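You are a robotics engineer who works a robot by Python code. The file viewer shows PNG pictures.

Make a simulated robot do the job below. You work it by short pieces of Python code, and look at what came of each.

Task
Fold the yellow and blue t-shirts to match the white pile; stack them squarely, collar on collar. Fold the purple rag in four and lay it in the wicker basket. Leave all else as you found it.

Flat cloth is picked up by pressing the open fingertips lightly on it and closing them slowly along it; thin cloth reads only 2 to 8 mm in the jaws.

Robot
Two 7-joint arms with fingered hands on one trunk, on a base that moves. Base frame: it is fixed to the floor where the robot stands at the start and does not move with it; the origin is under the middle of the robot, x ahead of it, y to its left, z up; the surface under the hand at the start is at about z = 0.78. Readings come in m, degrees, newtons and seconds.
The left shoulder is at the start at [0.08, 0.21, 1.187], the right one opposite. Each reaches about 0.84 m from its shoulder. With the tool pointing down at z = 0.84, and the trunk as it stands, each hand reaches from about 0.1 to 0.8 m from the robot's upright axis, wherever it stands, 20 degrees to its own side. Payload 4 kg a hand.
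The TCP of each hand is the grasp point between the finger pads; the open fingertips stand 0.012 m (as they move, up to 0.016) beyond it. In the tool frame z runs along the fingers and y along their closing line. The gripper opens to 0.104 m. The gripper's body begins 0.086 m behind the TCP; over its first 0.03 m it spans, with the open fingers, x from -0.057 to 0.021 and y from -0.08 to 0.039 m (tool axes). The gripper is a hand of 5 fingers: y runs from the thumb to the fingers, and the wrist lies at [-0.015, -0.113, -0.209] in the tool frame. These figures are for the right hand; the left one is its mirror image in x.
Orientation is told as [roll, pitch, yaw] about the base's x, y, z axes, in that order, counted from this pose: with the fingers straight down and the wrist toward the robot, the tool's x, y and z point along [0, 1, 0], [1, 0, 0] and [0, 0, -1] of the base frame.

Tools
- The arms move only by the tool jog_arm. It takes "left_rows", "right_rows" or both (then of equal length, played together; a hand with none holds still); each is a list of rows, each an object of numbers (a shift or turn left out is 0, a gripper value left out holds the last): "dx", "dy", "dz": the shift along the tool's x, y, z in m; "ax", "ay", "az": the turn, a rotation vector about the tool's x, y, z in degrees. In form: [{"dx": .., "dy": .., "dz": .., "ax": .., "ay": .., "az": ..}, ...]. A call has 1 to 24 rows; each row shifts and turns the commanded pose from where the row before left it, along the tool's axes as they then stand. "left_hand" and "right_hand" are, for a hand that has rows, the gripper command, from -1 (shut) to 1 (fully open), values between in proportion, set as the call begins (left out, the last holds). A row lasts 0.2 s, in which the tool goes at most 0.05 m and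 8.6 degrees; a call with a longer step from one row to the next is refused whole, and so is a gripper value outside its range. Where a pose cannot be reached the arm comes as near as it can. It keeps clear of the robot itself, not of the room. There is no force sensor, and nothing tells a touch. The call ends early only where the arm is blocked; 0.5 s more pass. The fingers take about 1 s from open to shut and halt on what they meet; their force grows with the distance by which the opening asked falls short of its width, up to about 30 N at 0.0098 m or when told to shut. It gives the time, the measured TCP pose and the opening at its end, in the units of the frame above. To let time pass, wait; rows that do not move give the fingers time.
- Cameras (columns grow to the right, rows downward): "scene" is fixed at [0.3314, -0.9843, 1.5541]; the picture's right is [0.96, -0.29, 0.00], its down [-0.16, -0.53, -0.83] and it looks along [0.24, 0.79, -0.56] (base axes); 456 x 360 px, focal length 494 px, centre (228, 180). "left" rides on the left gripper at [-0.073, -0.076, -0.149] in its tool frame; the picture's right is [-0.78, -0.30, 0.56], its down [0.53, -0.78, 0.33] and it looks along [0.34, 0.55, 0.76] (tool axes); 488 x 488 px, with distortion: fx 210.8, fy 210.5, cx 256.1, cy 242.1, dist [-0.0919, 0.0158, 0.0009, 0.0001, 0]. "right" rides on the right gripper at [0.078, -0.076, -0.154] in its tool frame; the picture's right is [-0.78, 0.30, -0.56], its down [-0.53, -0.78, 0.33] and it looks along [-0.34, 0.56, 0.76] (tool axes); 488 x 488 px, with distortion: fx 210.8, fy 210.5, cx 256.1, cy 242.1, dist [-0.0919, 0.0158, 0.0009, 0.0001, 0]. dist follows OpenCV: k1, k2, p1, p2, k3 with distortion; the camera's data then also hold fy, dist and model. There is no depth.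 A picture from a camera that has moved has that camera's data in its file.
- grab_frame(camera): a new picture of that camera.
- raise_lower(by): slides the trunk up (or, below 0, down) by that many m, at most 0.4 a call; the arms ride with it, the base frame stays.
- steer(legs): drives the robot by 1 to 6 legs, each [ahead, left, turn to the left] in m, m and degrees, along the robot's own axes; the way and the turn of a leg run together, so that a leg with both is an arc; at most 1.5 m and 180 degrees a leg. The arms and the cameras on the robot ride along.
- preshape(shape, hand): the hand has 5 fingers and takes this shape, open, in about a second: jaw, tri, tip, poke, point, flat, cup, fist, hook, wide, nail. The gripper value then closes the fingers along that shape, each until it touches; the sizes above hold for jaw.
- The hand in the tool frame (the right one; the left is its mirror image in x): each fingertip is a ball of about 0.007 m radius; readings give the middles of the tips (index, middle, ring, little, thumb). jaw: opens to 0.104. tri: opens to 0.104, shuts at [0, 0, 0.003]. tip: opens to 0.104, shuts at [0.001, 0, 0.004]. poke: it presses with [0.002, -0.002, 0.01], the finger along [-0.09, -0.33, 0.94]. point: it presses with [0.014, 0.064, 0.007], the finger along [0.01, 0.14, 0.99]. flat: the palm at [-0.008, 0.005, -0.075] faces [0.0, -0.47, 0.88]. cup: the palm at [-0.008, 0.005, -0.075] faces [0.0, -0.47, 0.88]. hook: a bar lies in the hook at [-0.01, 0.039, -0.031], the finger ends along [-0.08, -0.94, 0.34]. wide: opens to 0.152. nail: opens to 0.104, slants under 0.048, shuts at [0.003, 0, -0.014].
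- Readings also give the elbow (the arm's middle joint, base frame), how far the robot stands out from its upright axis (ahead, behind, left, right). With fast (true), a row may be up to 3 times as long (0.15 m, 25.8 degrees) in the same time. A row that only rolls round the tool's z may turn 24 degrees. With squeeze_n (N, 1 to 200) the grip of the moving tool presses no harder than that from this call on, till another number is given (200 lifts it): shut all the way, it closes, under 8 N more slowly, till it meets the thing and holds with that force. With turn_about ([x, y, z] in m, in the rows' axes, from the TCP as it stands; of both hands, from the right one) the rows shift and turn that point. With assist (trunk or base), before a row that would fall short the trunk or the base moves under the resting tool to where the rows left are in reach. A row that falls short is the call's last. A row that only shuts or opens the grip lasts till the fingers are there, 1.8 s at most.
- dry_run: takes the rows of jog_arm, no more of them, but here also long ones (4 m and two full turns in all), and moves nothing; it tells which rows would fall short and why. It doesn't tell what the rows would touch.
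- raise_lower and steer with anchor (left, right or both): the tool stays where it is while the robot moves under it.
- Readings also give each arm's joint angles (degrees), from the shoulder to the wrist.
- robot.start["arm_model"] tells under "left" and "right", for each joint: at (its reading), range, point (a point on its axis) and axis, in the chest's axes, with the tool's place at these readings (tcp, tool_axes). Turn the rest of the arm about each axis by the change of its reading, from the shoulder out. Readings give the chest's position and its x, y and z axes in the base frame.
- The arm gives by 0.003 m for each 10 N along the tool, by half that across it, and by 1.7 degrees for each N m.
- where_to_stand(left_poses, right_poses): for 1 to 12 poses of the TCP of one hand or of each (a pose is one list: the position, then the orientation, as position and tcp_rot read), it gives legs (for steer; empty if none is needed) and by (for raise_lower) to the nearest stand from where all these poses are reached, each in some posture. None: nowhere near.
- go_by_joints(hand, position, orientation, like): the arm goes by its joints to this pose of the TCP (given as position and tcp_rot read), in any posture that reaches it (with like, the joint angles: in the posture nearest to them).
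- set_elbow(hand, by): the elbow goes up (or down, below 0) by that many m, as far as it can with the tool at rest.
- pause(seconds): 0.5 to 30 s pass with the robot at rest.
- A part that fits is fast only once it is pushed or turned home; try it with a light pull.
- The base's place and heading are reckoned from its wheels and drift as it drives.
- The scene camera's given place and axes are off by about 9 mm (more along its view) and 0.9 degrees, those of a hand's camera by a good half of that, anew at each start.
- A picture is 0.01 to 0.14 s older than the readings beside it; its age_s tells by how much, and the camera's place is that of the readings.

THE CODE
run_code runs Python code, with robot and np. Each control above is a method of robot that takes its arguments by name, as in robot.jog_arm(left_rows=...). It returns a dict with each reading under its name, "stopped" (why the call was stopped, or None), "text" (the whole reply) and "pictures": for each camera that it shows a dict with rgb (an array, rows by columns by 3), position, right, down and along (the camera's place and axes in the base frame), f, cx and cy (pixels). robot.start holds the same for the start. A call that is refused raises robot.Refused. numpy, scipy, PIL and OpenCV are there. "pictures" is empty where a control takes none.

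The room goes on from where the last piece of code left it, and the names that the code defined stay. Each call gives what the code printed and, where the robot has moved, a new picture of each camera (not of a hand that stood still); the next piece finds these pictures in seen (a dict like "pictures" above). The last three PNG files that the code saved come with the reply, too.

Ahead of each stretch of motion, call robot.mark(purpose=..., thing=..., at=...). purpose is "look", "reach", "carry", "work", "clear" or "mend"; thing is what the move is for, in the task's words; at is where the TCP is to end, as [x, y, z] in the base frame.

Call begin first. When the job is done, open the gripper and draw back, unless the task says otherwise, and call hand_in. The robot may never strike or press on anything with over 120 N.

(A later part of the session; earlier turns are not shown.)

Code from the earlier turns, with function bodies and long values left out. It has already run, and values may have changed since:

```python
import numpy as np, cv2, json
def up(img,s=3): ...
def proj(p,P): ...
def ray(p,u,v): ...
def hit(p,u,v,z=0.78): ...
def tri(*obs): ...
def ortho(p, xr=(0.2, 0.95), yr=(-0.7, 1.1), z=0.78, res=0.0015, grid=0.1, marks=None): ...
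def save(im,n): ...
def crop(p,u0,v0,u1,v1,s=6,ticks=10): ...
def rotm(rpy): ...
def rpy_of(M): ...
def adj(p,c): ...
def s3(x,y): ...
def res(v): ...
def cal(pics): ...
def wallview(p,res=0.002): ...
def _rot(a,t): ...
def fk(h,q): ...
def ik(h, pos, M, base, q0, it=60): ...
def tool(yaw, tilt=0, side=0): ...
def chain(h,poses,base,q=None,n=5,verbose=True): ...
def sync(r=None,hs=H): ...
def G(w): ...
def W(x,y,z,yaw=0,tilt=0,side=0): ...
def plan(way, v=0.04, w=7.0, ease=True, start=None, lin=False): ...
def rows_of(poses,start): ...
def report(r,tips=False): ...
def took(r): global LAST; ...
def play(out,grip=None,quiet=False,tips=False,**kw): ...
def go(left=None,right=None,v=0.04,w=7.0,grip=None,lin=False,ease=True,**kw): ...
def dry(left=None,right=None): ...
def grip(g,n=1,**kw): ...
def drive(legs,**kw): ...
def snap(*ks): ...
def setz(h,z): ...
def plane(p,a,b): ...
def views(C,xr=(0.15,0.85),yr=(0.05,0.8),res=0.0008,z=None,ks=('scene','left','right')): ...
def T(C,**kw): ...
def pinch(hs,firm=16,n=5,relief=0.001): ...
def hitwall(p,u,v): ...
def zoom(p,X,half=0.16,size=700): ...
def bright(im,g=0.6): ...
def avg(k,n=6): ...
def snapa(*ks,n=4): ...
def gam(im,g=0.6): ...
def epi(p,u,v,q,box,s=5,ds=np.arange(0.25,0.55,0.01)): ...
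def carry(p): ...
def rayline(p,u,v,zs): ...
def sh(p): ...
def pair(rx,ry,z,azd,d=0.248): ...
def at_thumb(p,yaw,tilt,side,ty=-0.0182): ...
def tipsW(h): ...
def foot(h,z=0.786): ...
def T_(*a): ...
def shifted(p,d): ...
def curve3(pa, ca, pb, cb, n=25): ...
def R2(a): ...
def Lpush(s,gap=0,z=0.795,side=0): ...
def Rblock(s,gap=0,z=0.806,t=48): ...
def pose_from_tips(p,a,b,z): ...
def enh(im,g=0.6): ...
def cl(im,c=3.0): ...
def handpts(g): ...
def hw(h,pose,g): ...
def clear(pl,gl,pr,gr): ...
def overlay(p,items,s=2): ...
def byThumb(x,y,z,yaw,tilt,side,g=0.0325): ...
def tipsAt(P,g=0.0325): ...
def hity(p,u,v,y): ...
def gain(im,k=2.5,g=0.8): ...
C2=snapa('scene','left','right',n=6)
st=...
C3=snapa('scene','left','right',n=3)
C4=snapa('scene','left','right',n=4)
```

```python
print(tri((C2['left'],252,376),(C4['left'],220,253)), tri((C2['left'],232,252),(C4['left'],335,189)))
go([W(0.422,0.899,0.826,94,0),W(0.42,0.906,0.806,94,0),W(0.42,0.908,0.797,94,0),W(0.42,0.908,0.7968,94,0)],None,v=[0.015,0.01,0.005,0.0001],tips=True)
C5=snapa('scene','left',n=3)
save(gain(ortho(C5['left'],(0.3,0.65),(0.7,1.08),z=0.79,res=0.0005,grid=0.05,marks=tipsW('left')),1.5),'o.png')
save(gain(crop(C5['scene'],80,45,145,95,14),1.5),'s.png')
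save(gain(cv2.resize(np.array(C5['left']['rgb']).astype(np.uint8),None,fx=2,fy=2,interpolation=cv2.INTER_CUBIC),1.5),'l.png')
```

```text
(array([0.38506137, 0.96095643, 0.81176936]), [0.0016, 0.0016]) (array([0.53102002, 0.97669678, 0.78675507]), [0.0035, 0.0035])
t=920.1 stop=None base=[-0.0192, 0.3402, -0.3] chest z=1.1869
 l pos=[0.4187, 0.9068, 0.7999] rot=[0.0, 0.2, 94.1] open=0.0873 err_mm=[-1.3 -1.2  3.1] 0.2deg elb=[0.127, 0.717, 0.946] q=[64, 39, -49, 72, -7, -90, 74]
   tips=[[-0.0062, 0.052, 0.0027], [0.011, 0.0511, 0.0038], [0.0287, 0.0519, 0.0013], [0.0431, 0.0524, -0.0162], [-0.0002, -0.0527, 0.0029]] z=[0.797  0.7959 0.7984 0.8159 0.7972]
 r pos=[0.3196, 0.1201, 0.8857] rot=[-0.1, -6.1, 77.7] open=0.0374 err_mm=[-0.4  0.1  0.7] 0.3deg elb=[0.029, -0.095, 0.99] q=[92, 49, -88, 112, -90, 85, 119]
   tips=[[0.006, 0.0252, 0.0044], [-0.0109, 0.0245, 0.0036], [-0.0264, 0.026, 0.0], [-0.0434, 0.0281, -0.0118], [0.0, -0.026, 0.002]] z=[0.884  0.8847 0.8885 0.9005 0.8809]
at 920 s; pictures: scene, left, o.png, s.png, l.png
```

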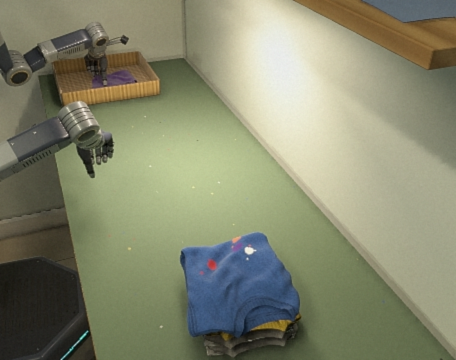

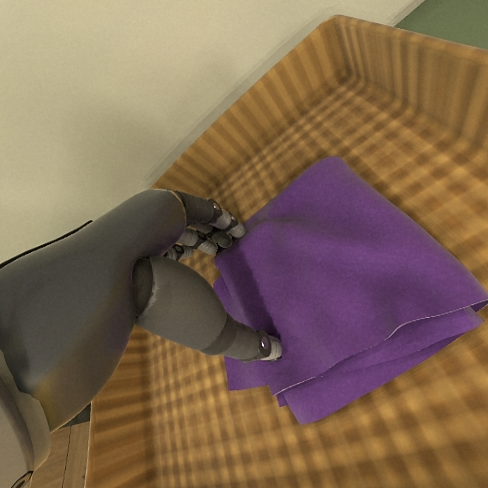

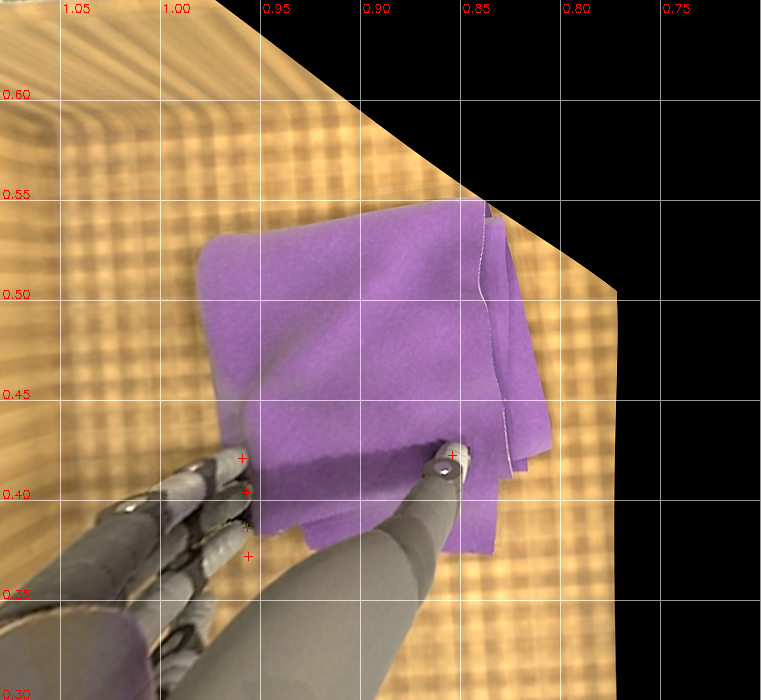

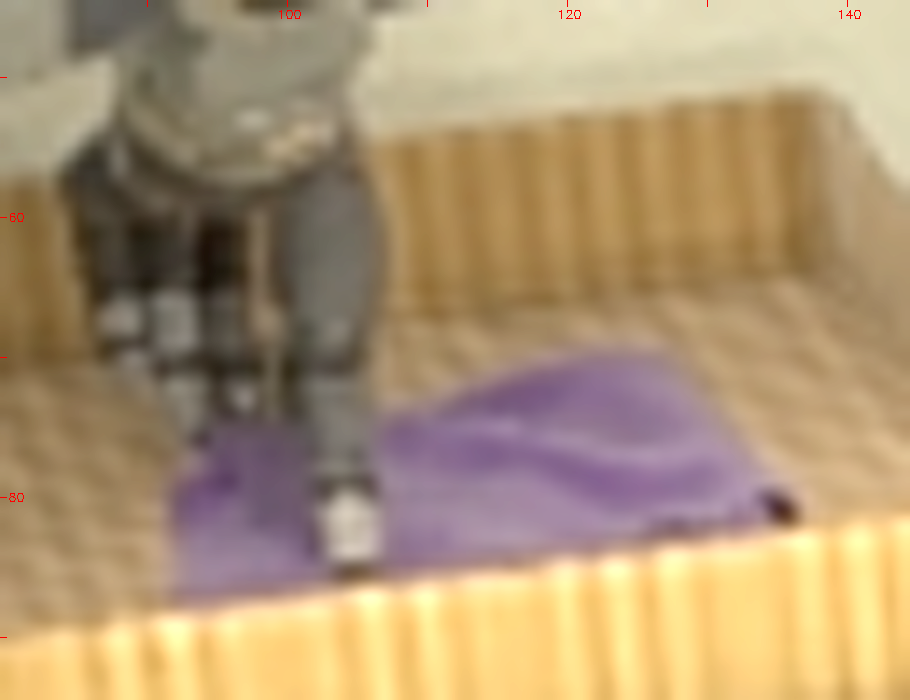

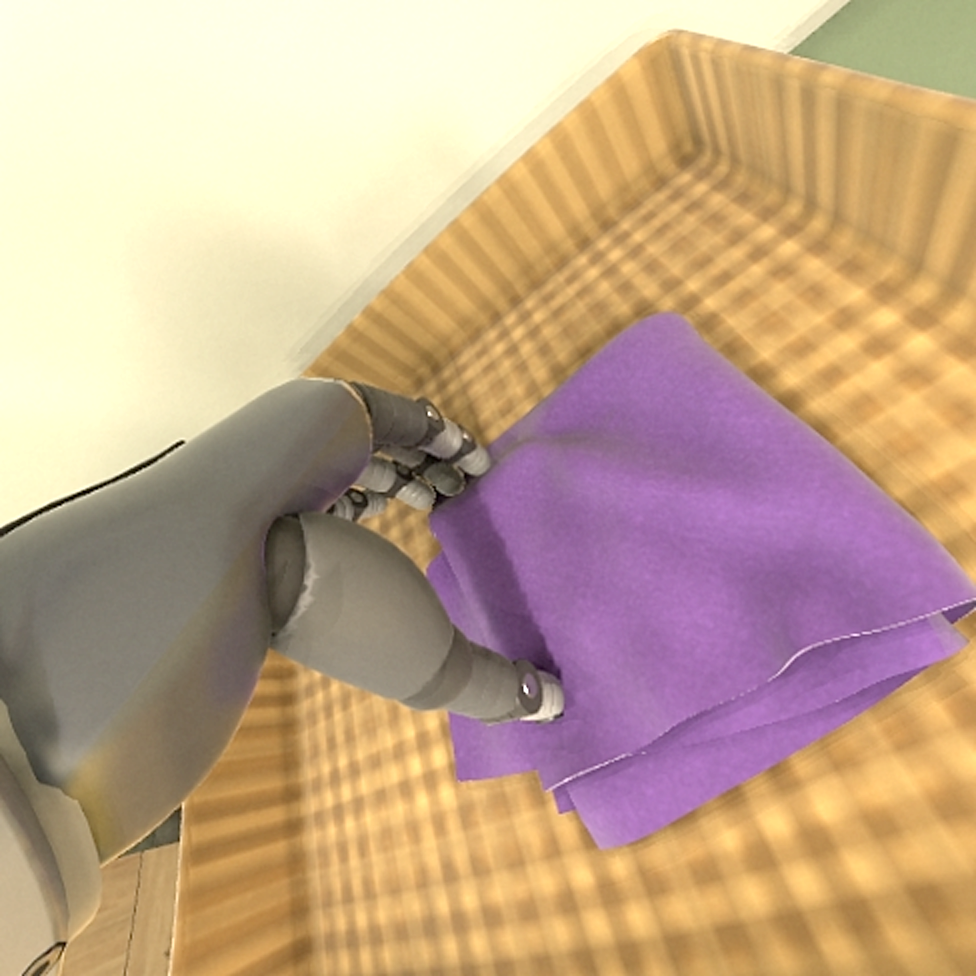

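```python
robot.mark(purpose="clear",thing="purple rag in the wicker basket",at=[0.42,0.86,0.90])
go([W(0.42,0.908,0.815,94,0),W(0.42,0.895,0.86,92,0),W(0.42,0.86,0.90,85,0)],None,v=[0.008,0.02,0.03],grip={'left':0.104})
C6=snapa('scene','left','right',n=6)
save(gain(ortho(C6['left'],(0.2,0.68),(0.66,1.1),z=0.79,res=0.0006,grid=0.05),1.5),'o.png')
save(gain(crop(C6['scene'],45,40,165,110,9),1.4),'s.png')
save(gain(crop(C6['right'],230,25,335,150,8),1.4),'r.png')
```

```text
t=922.7 stop=None base=[-0.0192, 0.3402, -0.3] chest z=1.1868
 l pos=[0.419, 0.8592, 0.9013] rot=[0.0, -0.2, 85.3] open=0.098 err_mm=[-1.  -0.8  1.3] 0.4deg elb=[0.134, 0.73, 0.9579] q=[64, 43, -48, 91, -3, -105, 65]
 r pos=[0.3197, 0.1203, 0.8858] rot=[-0.1, -6.1, 77.7] open=0.0374 err_mm=[-0.3  0.3  0.8] 0.3deg elb=[0.029, -0.095, 0.99] q=[92, 49, -88, 112, -90, 85, 119]
at 934 s; pictures: scene, left, o.png, s.png, r.png
```

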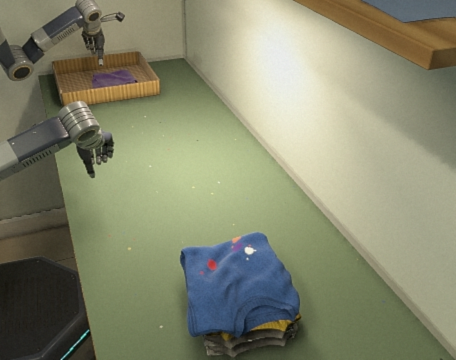

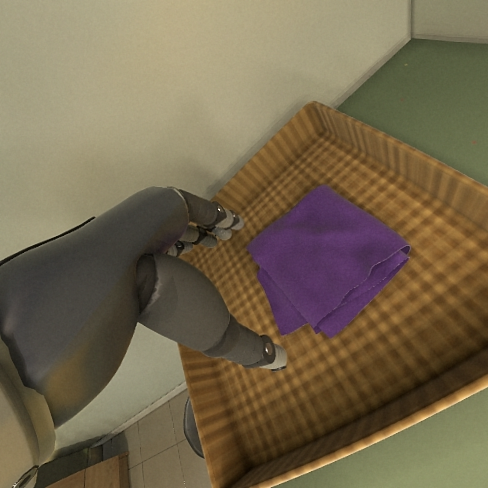

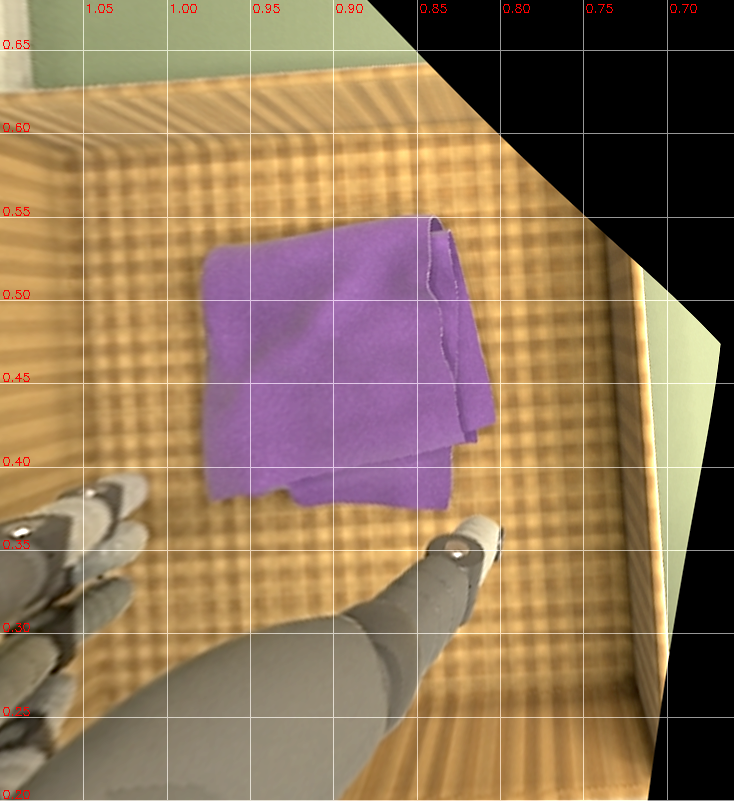

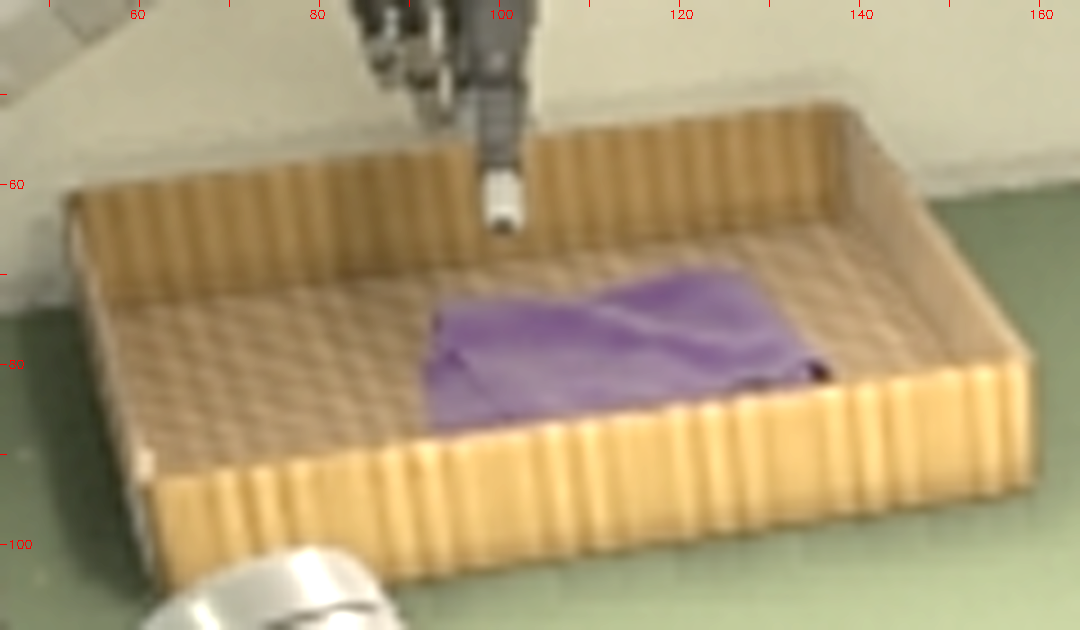

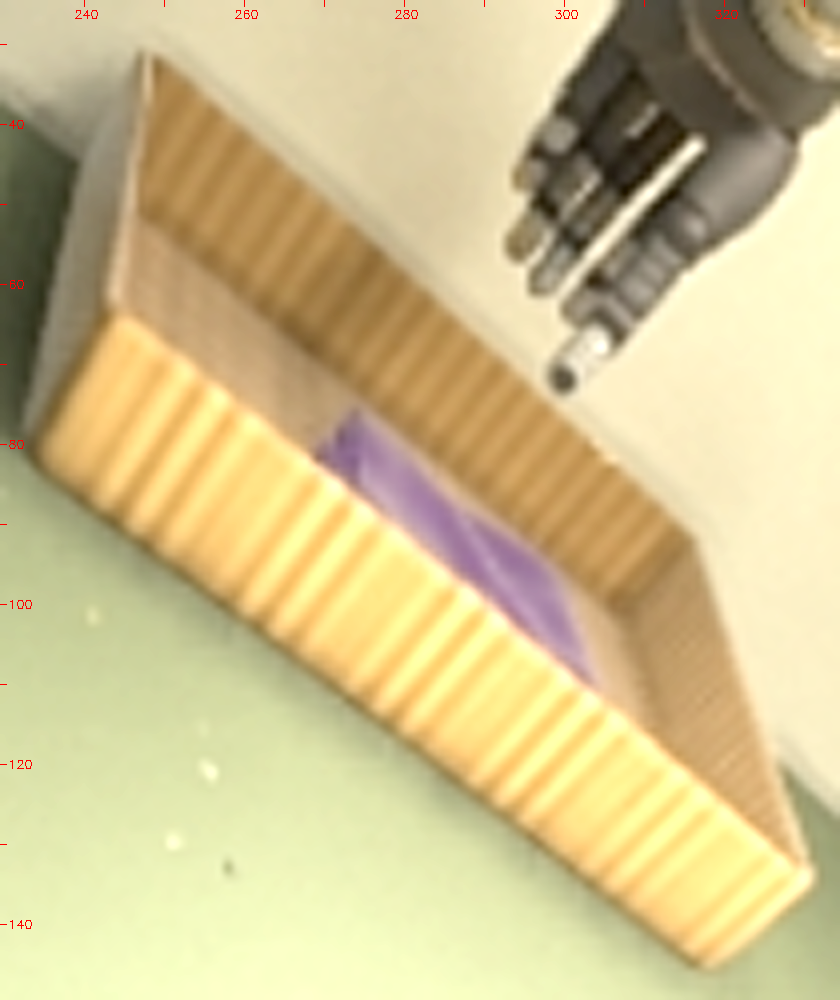

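```python
Lp=[W(0.415,0.78,0.93,65,0),W(0.40,0.60,0.95,25,0)]
Rp=[W(0.32,0.12,0.905,78,6),W(0.32,0.12,0.93,78,6)]
dry(Lp,Rp)
print(clear(Lp[-1],0.104,Rp[-1],0.104))
q=chain('left',[(0.42,0.86,0.90,85),(0.415,0.78,0.93,65),(0.40,0.60,0.95,25)],(-0.0192,0.3402,-0.3,1.187),q=np.array([64, 43, -48, 91, -3, -105, 65.]))
```

```text
every row is in reach
left fingertips at the last pose, as now bent (base frame): [[0.455, 0.619, 0.949], [0.448, 0.634, 0.948], [0.441, 0.65, 0.951], [0.432, 0.662, 0.97], [0.345, 0.574, 0.951]]
right fingertips at the last pose, as now bent (base frame): [[0.319, 0.146, 0.929], [0.335, 0.142, 0.929], [0.351, 0.139, 0.933], [0.367, 0.137, 0.945], [0.315, 0.094, 0.926]]
(0.262, 'Lcap', 20, 'Rcap', 2, 'R low', [(16, 0.907), (17, 0.928), (0, 0.929)])
l [ 0.42  0.86  0.9  85.    0.    0.  ] err 0.000 [  64.   42.  -49.   91.   -3. -105.   64.] elb [0.14 0.73 0.96] wr [0.4  0.75 1.11]
l [ 0.42  0.78  0.93 65.    0.    0.  ] err 0.000 [  66.   39.  -53.  108.    2. -109.   53.] elb [0.13 0.72 0.95] wr [0.35 0.68 1.14]
l [ 0.4   0.6   0.95 25.    0.    0.  ] err 0.000 [  58.   35.  -63.  128.   11. -112.   42.] elb [0.14 0.7  0.94] wr [0.29 0.57 1.16]
at 937 s; pictures: scene
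```

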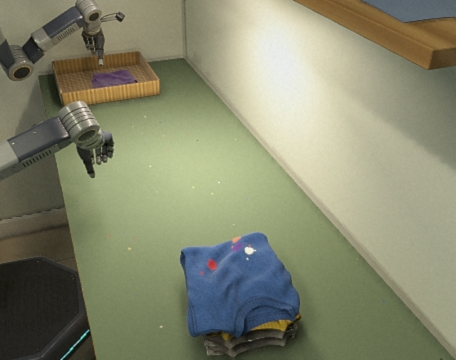

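```python
robot.mark(purpose="clear",thing="hands clear of the basket and the pile",at=[0.40,0.60,0.95])
go(Lp,Rp,v=0.04,w=7.5,grip={'left':0.104,'right':0.104})
C7=snapa('scene','left','right',n=6)
a=np.array(robot.start['pictures']['scene']['rgb']).astype(np.uint8); b=np.array(C7['scene']['rgb']).astype(np.uint8)
save(cv2.resize(np.hstack([a,b]),None,fx=1.8,fy=1.8,interpolation=cv2.INTER_CUBIC),'cmp.png')
save(np.hstack([gain(crop({'rgb':a},160,220,320,360,5),1.3),gain(crop({'rgb':b},160,220,320,360,5),1.3)]),'pile.png')
save(cv2.resize(np.array(C7['left']['rgb']).astype(np.uint8),None,fx=2,fy=2,interpolation=cv2.INTER_CUBIC),'l.png')
```

```text
t=940.1 stop=None base=[-0.0192, 0.3402, -0.3] chest z=1.187
 l pos=[0.3987, 0.5987, 0.9521] rot=[0.3, 0.1, 25.1] open=0.098 err_mm=[-1.3 -1.3  2.1] 0.3deg elb=[0.14, 0.701, 0.94] q=[57, 36, -62, 127, 12, -112, 43]
 r pos=[0.3192, 0.1205, 0.9305] rot=[-0.1, -6.1, 77.7] open=0.0992 err_mm=[-0.8  0.5  0.5] 0.3deg elb=[0.044, -0.112, 1.009] q=[88, 54, -81, 115, -84, 87, 126]
at 952 s; pictures: scene, right, left, cmp.png, pile.png, l.png
```

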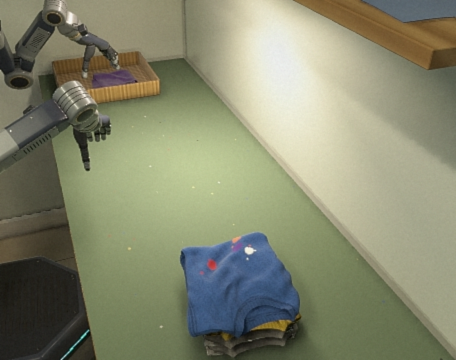

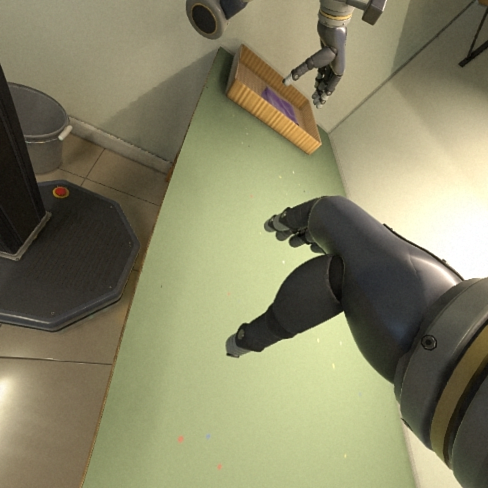

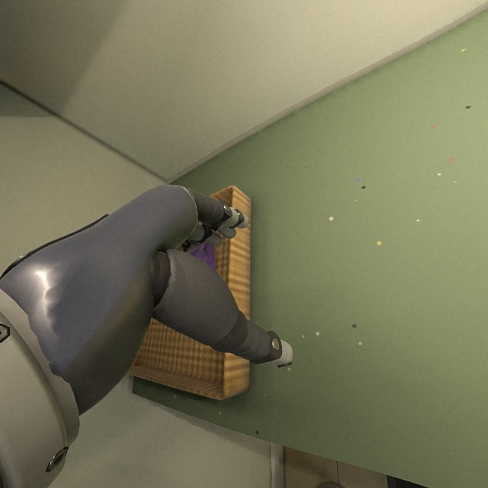

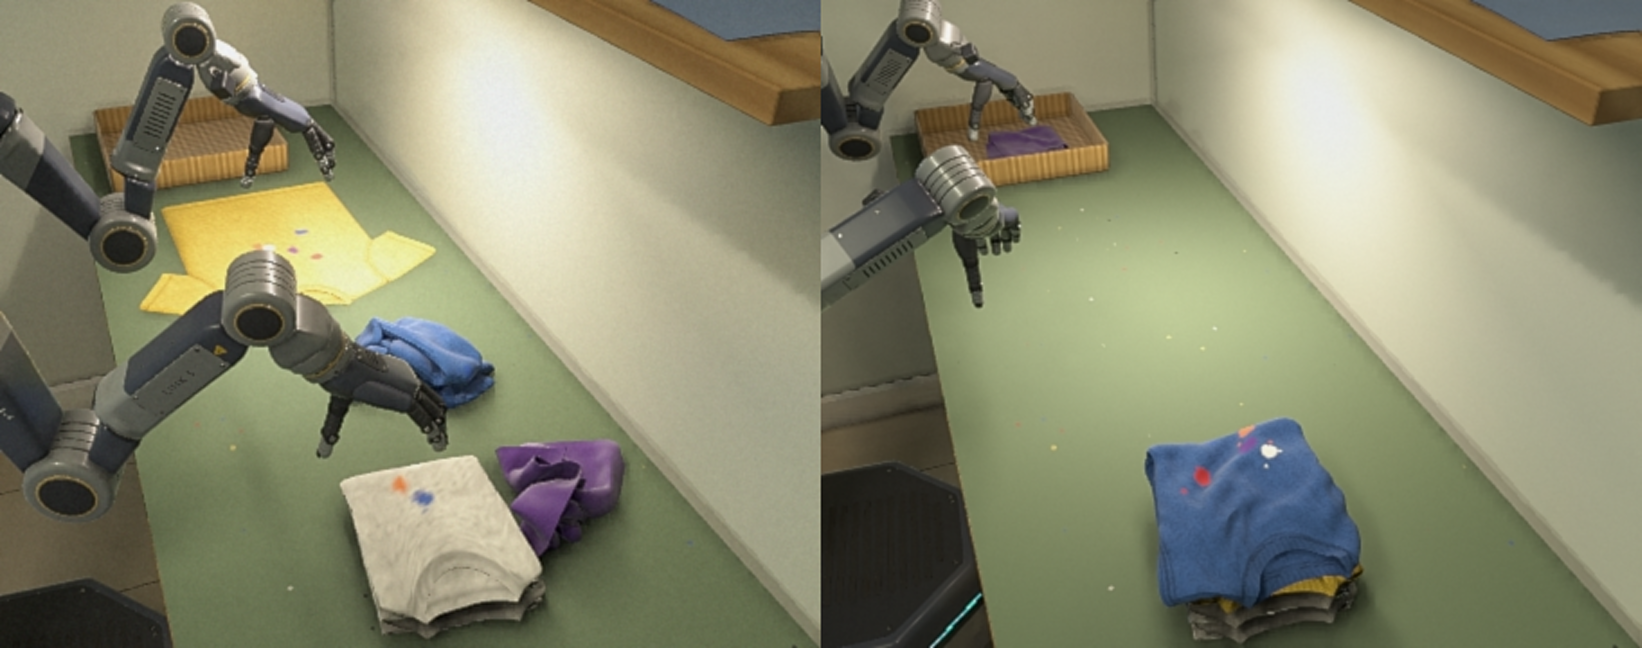

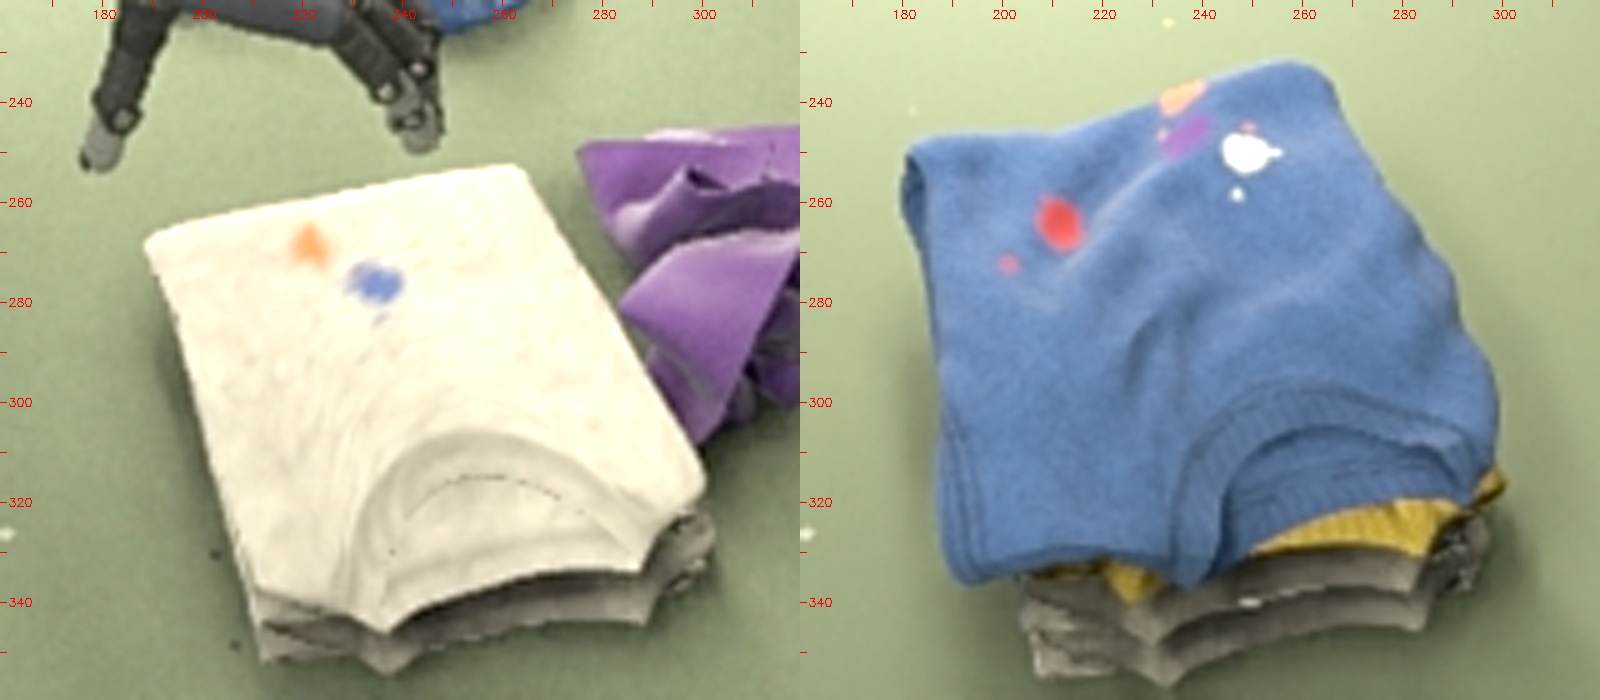

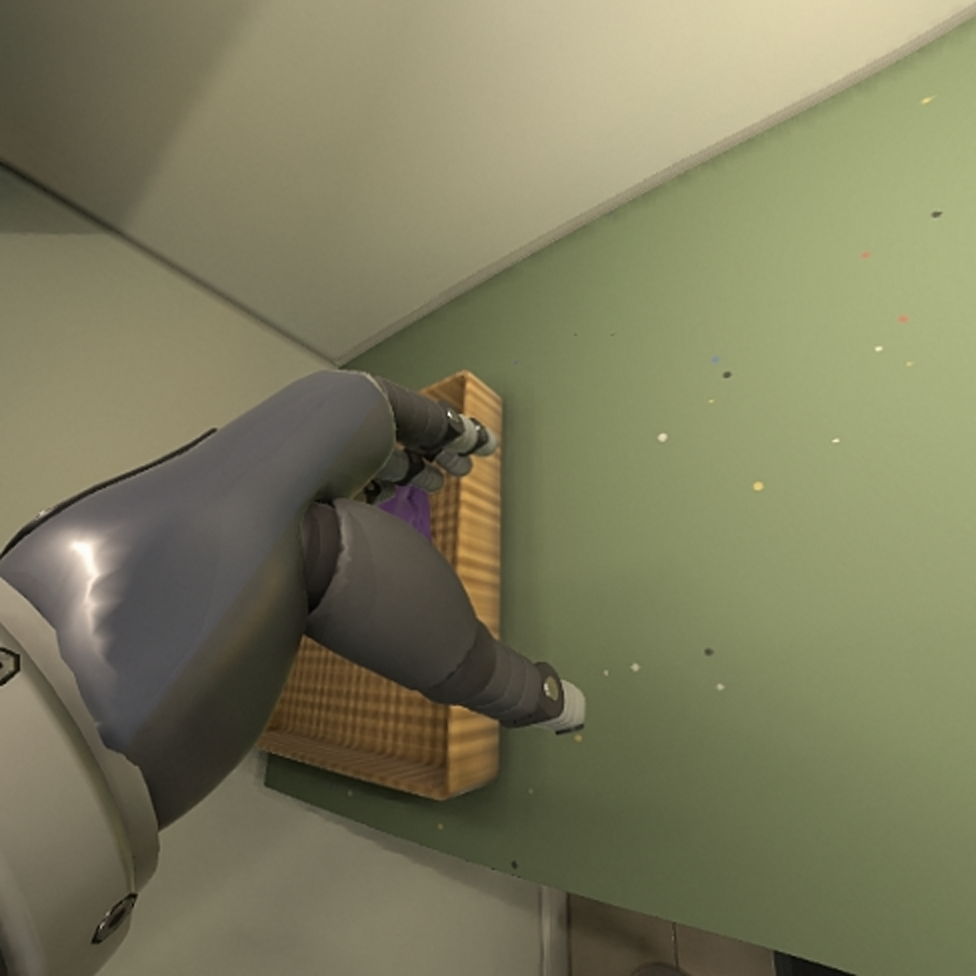

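Request:
hand_in()

```text
Handed in.
```

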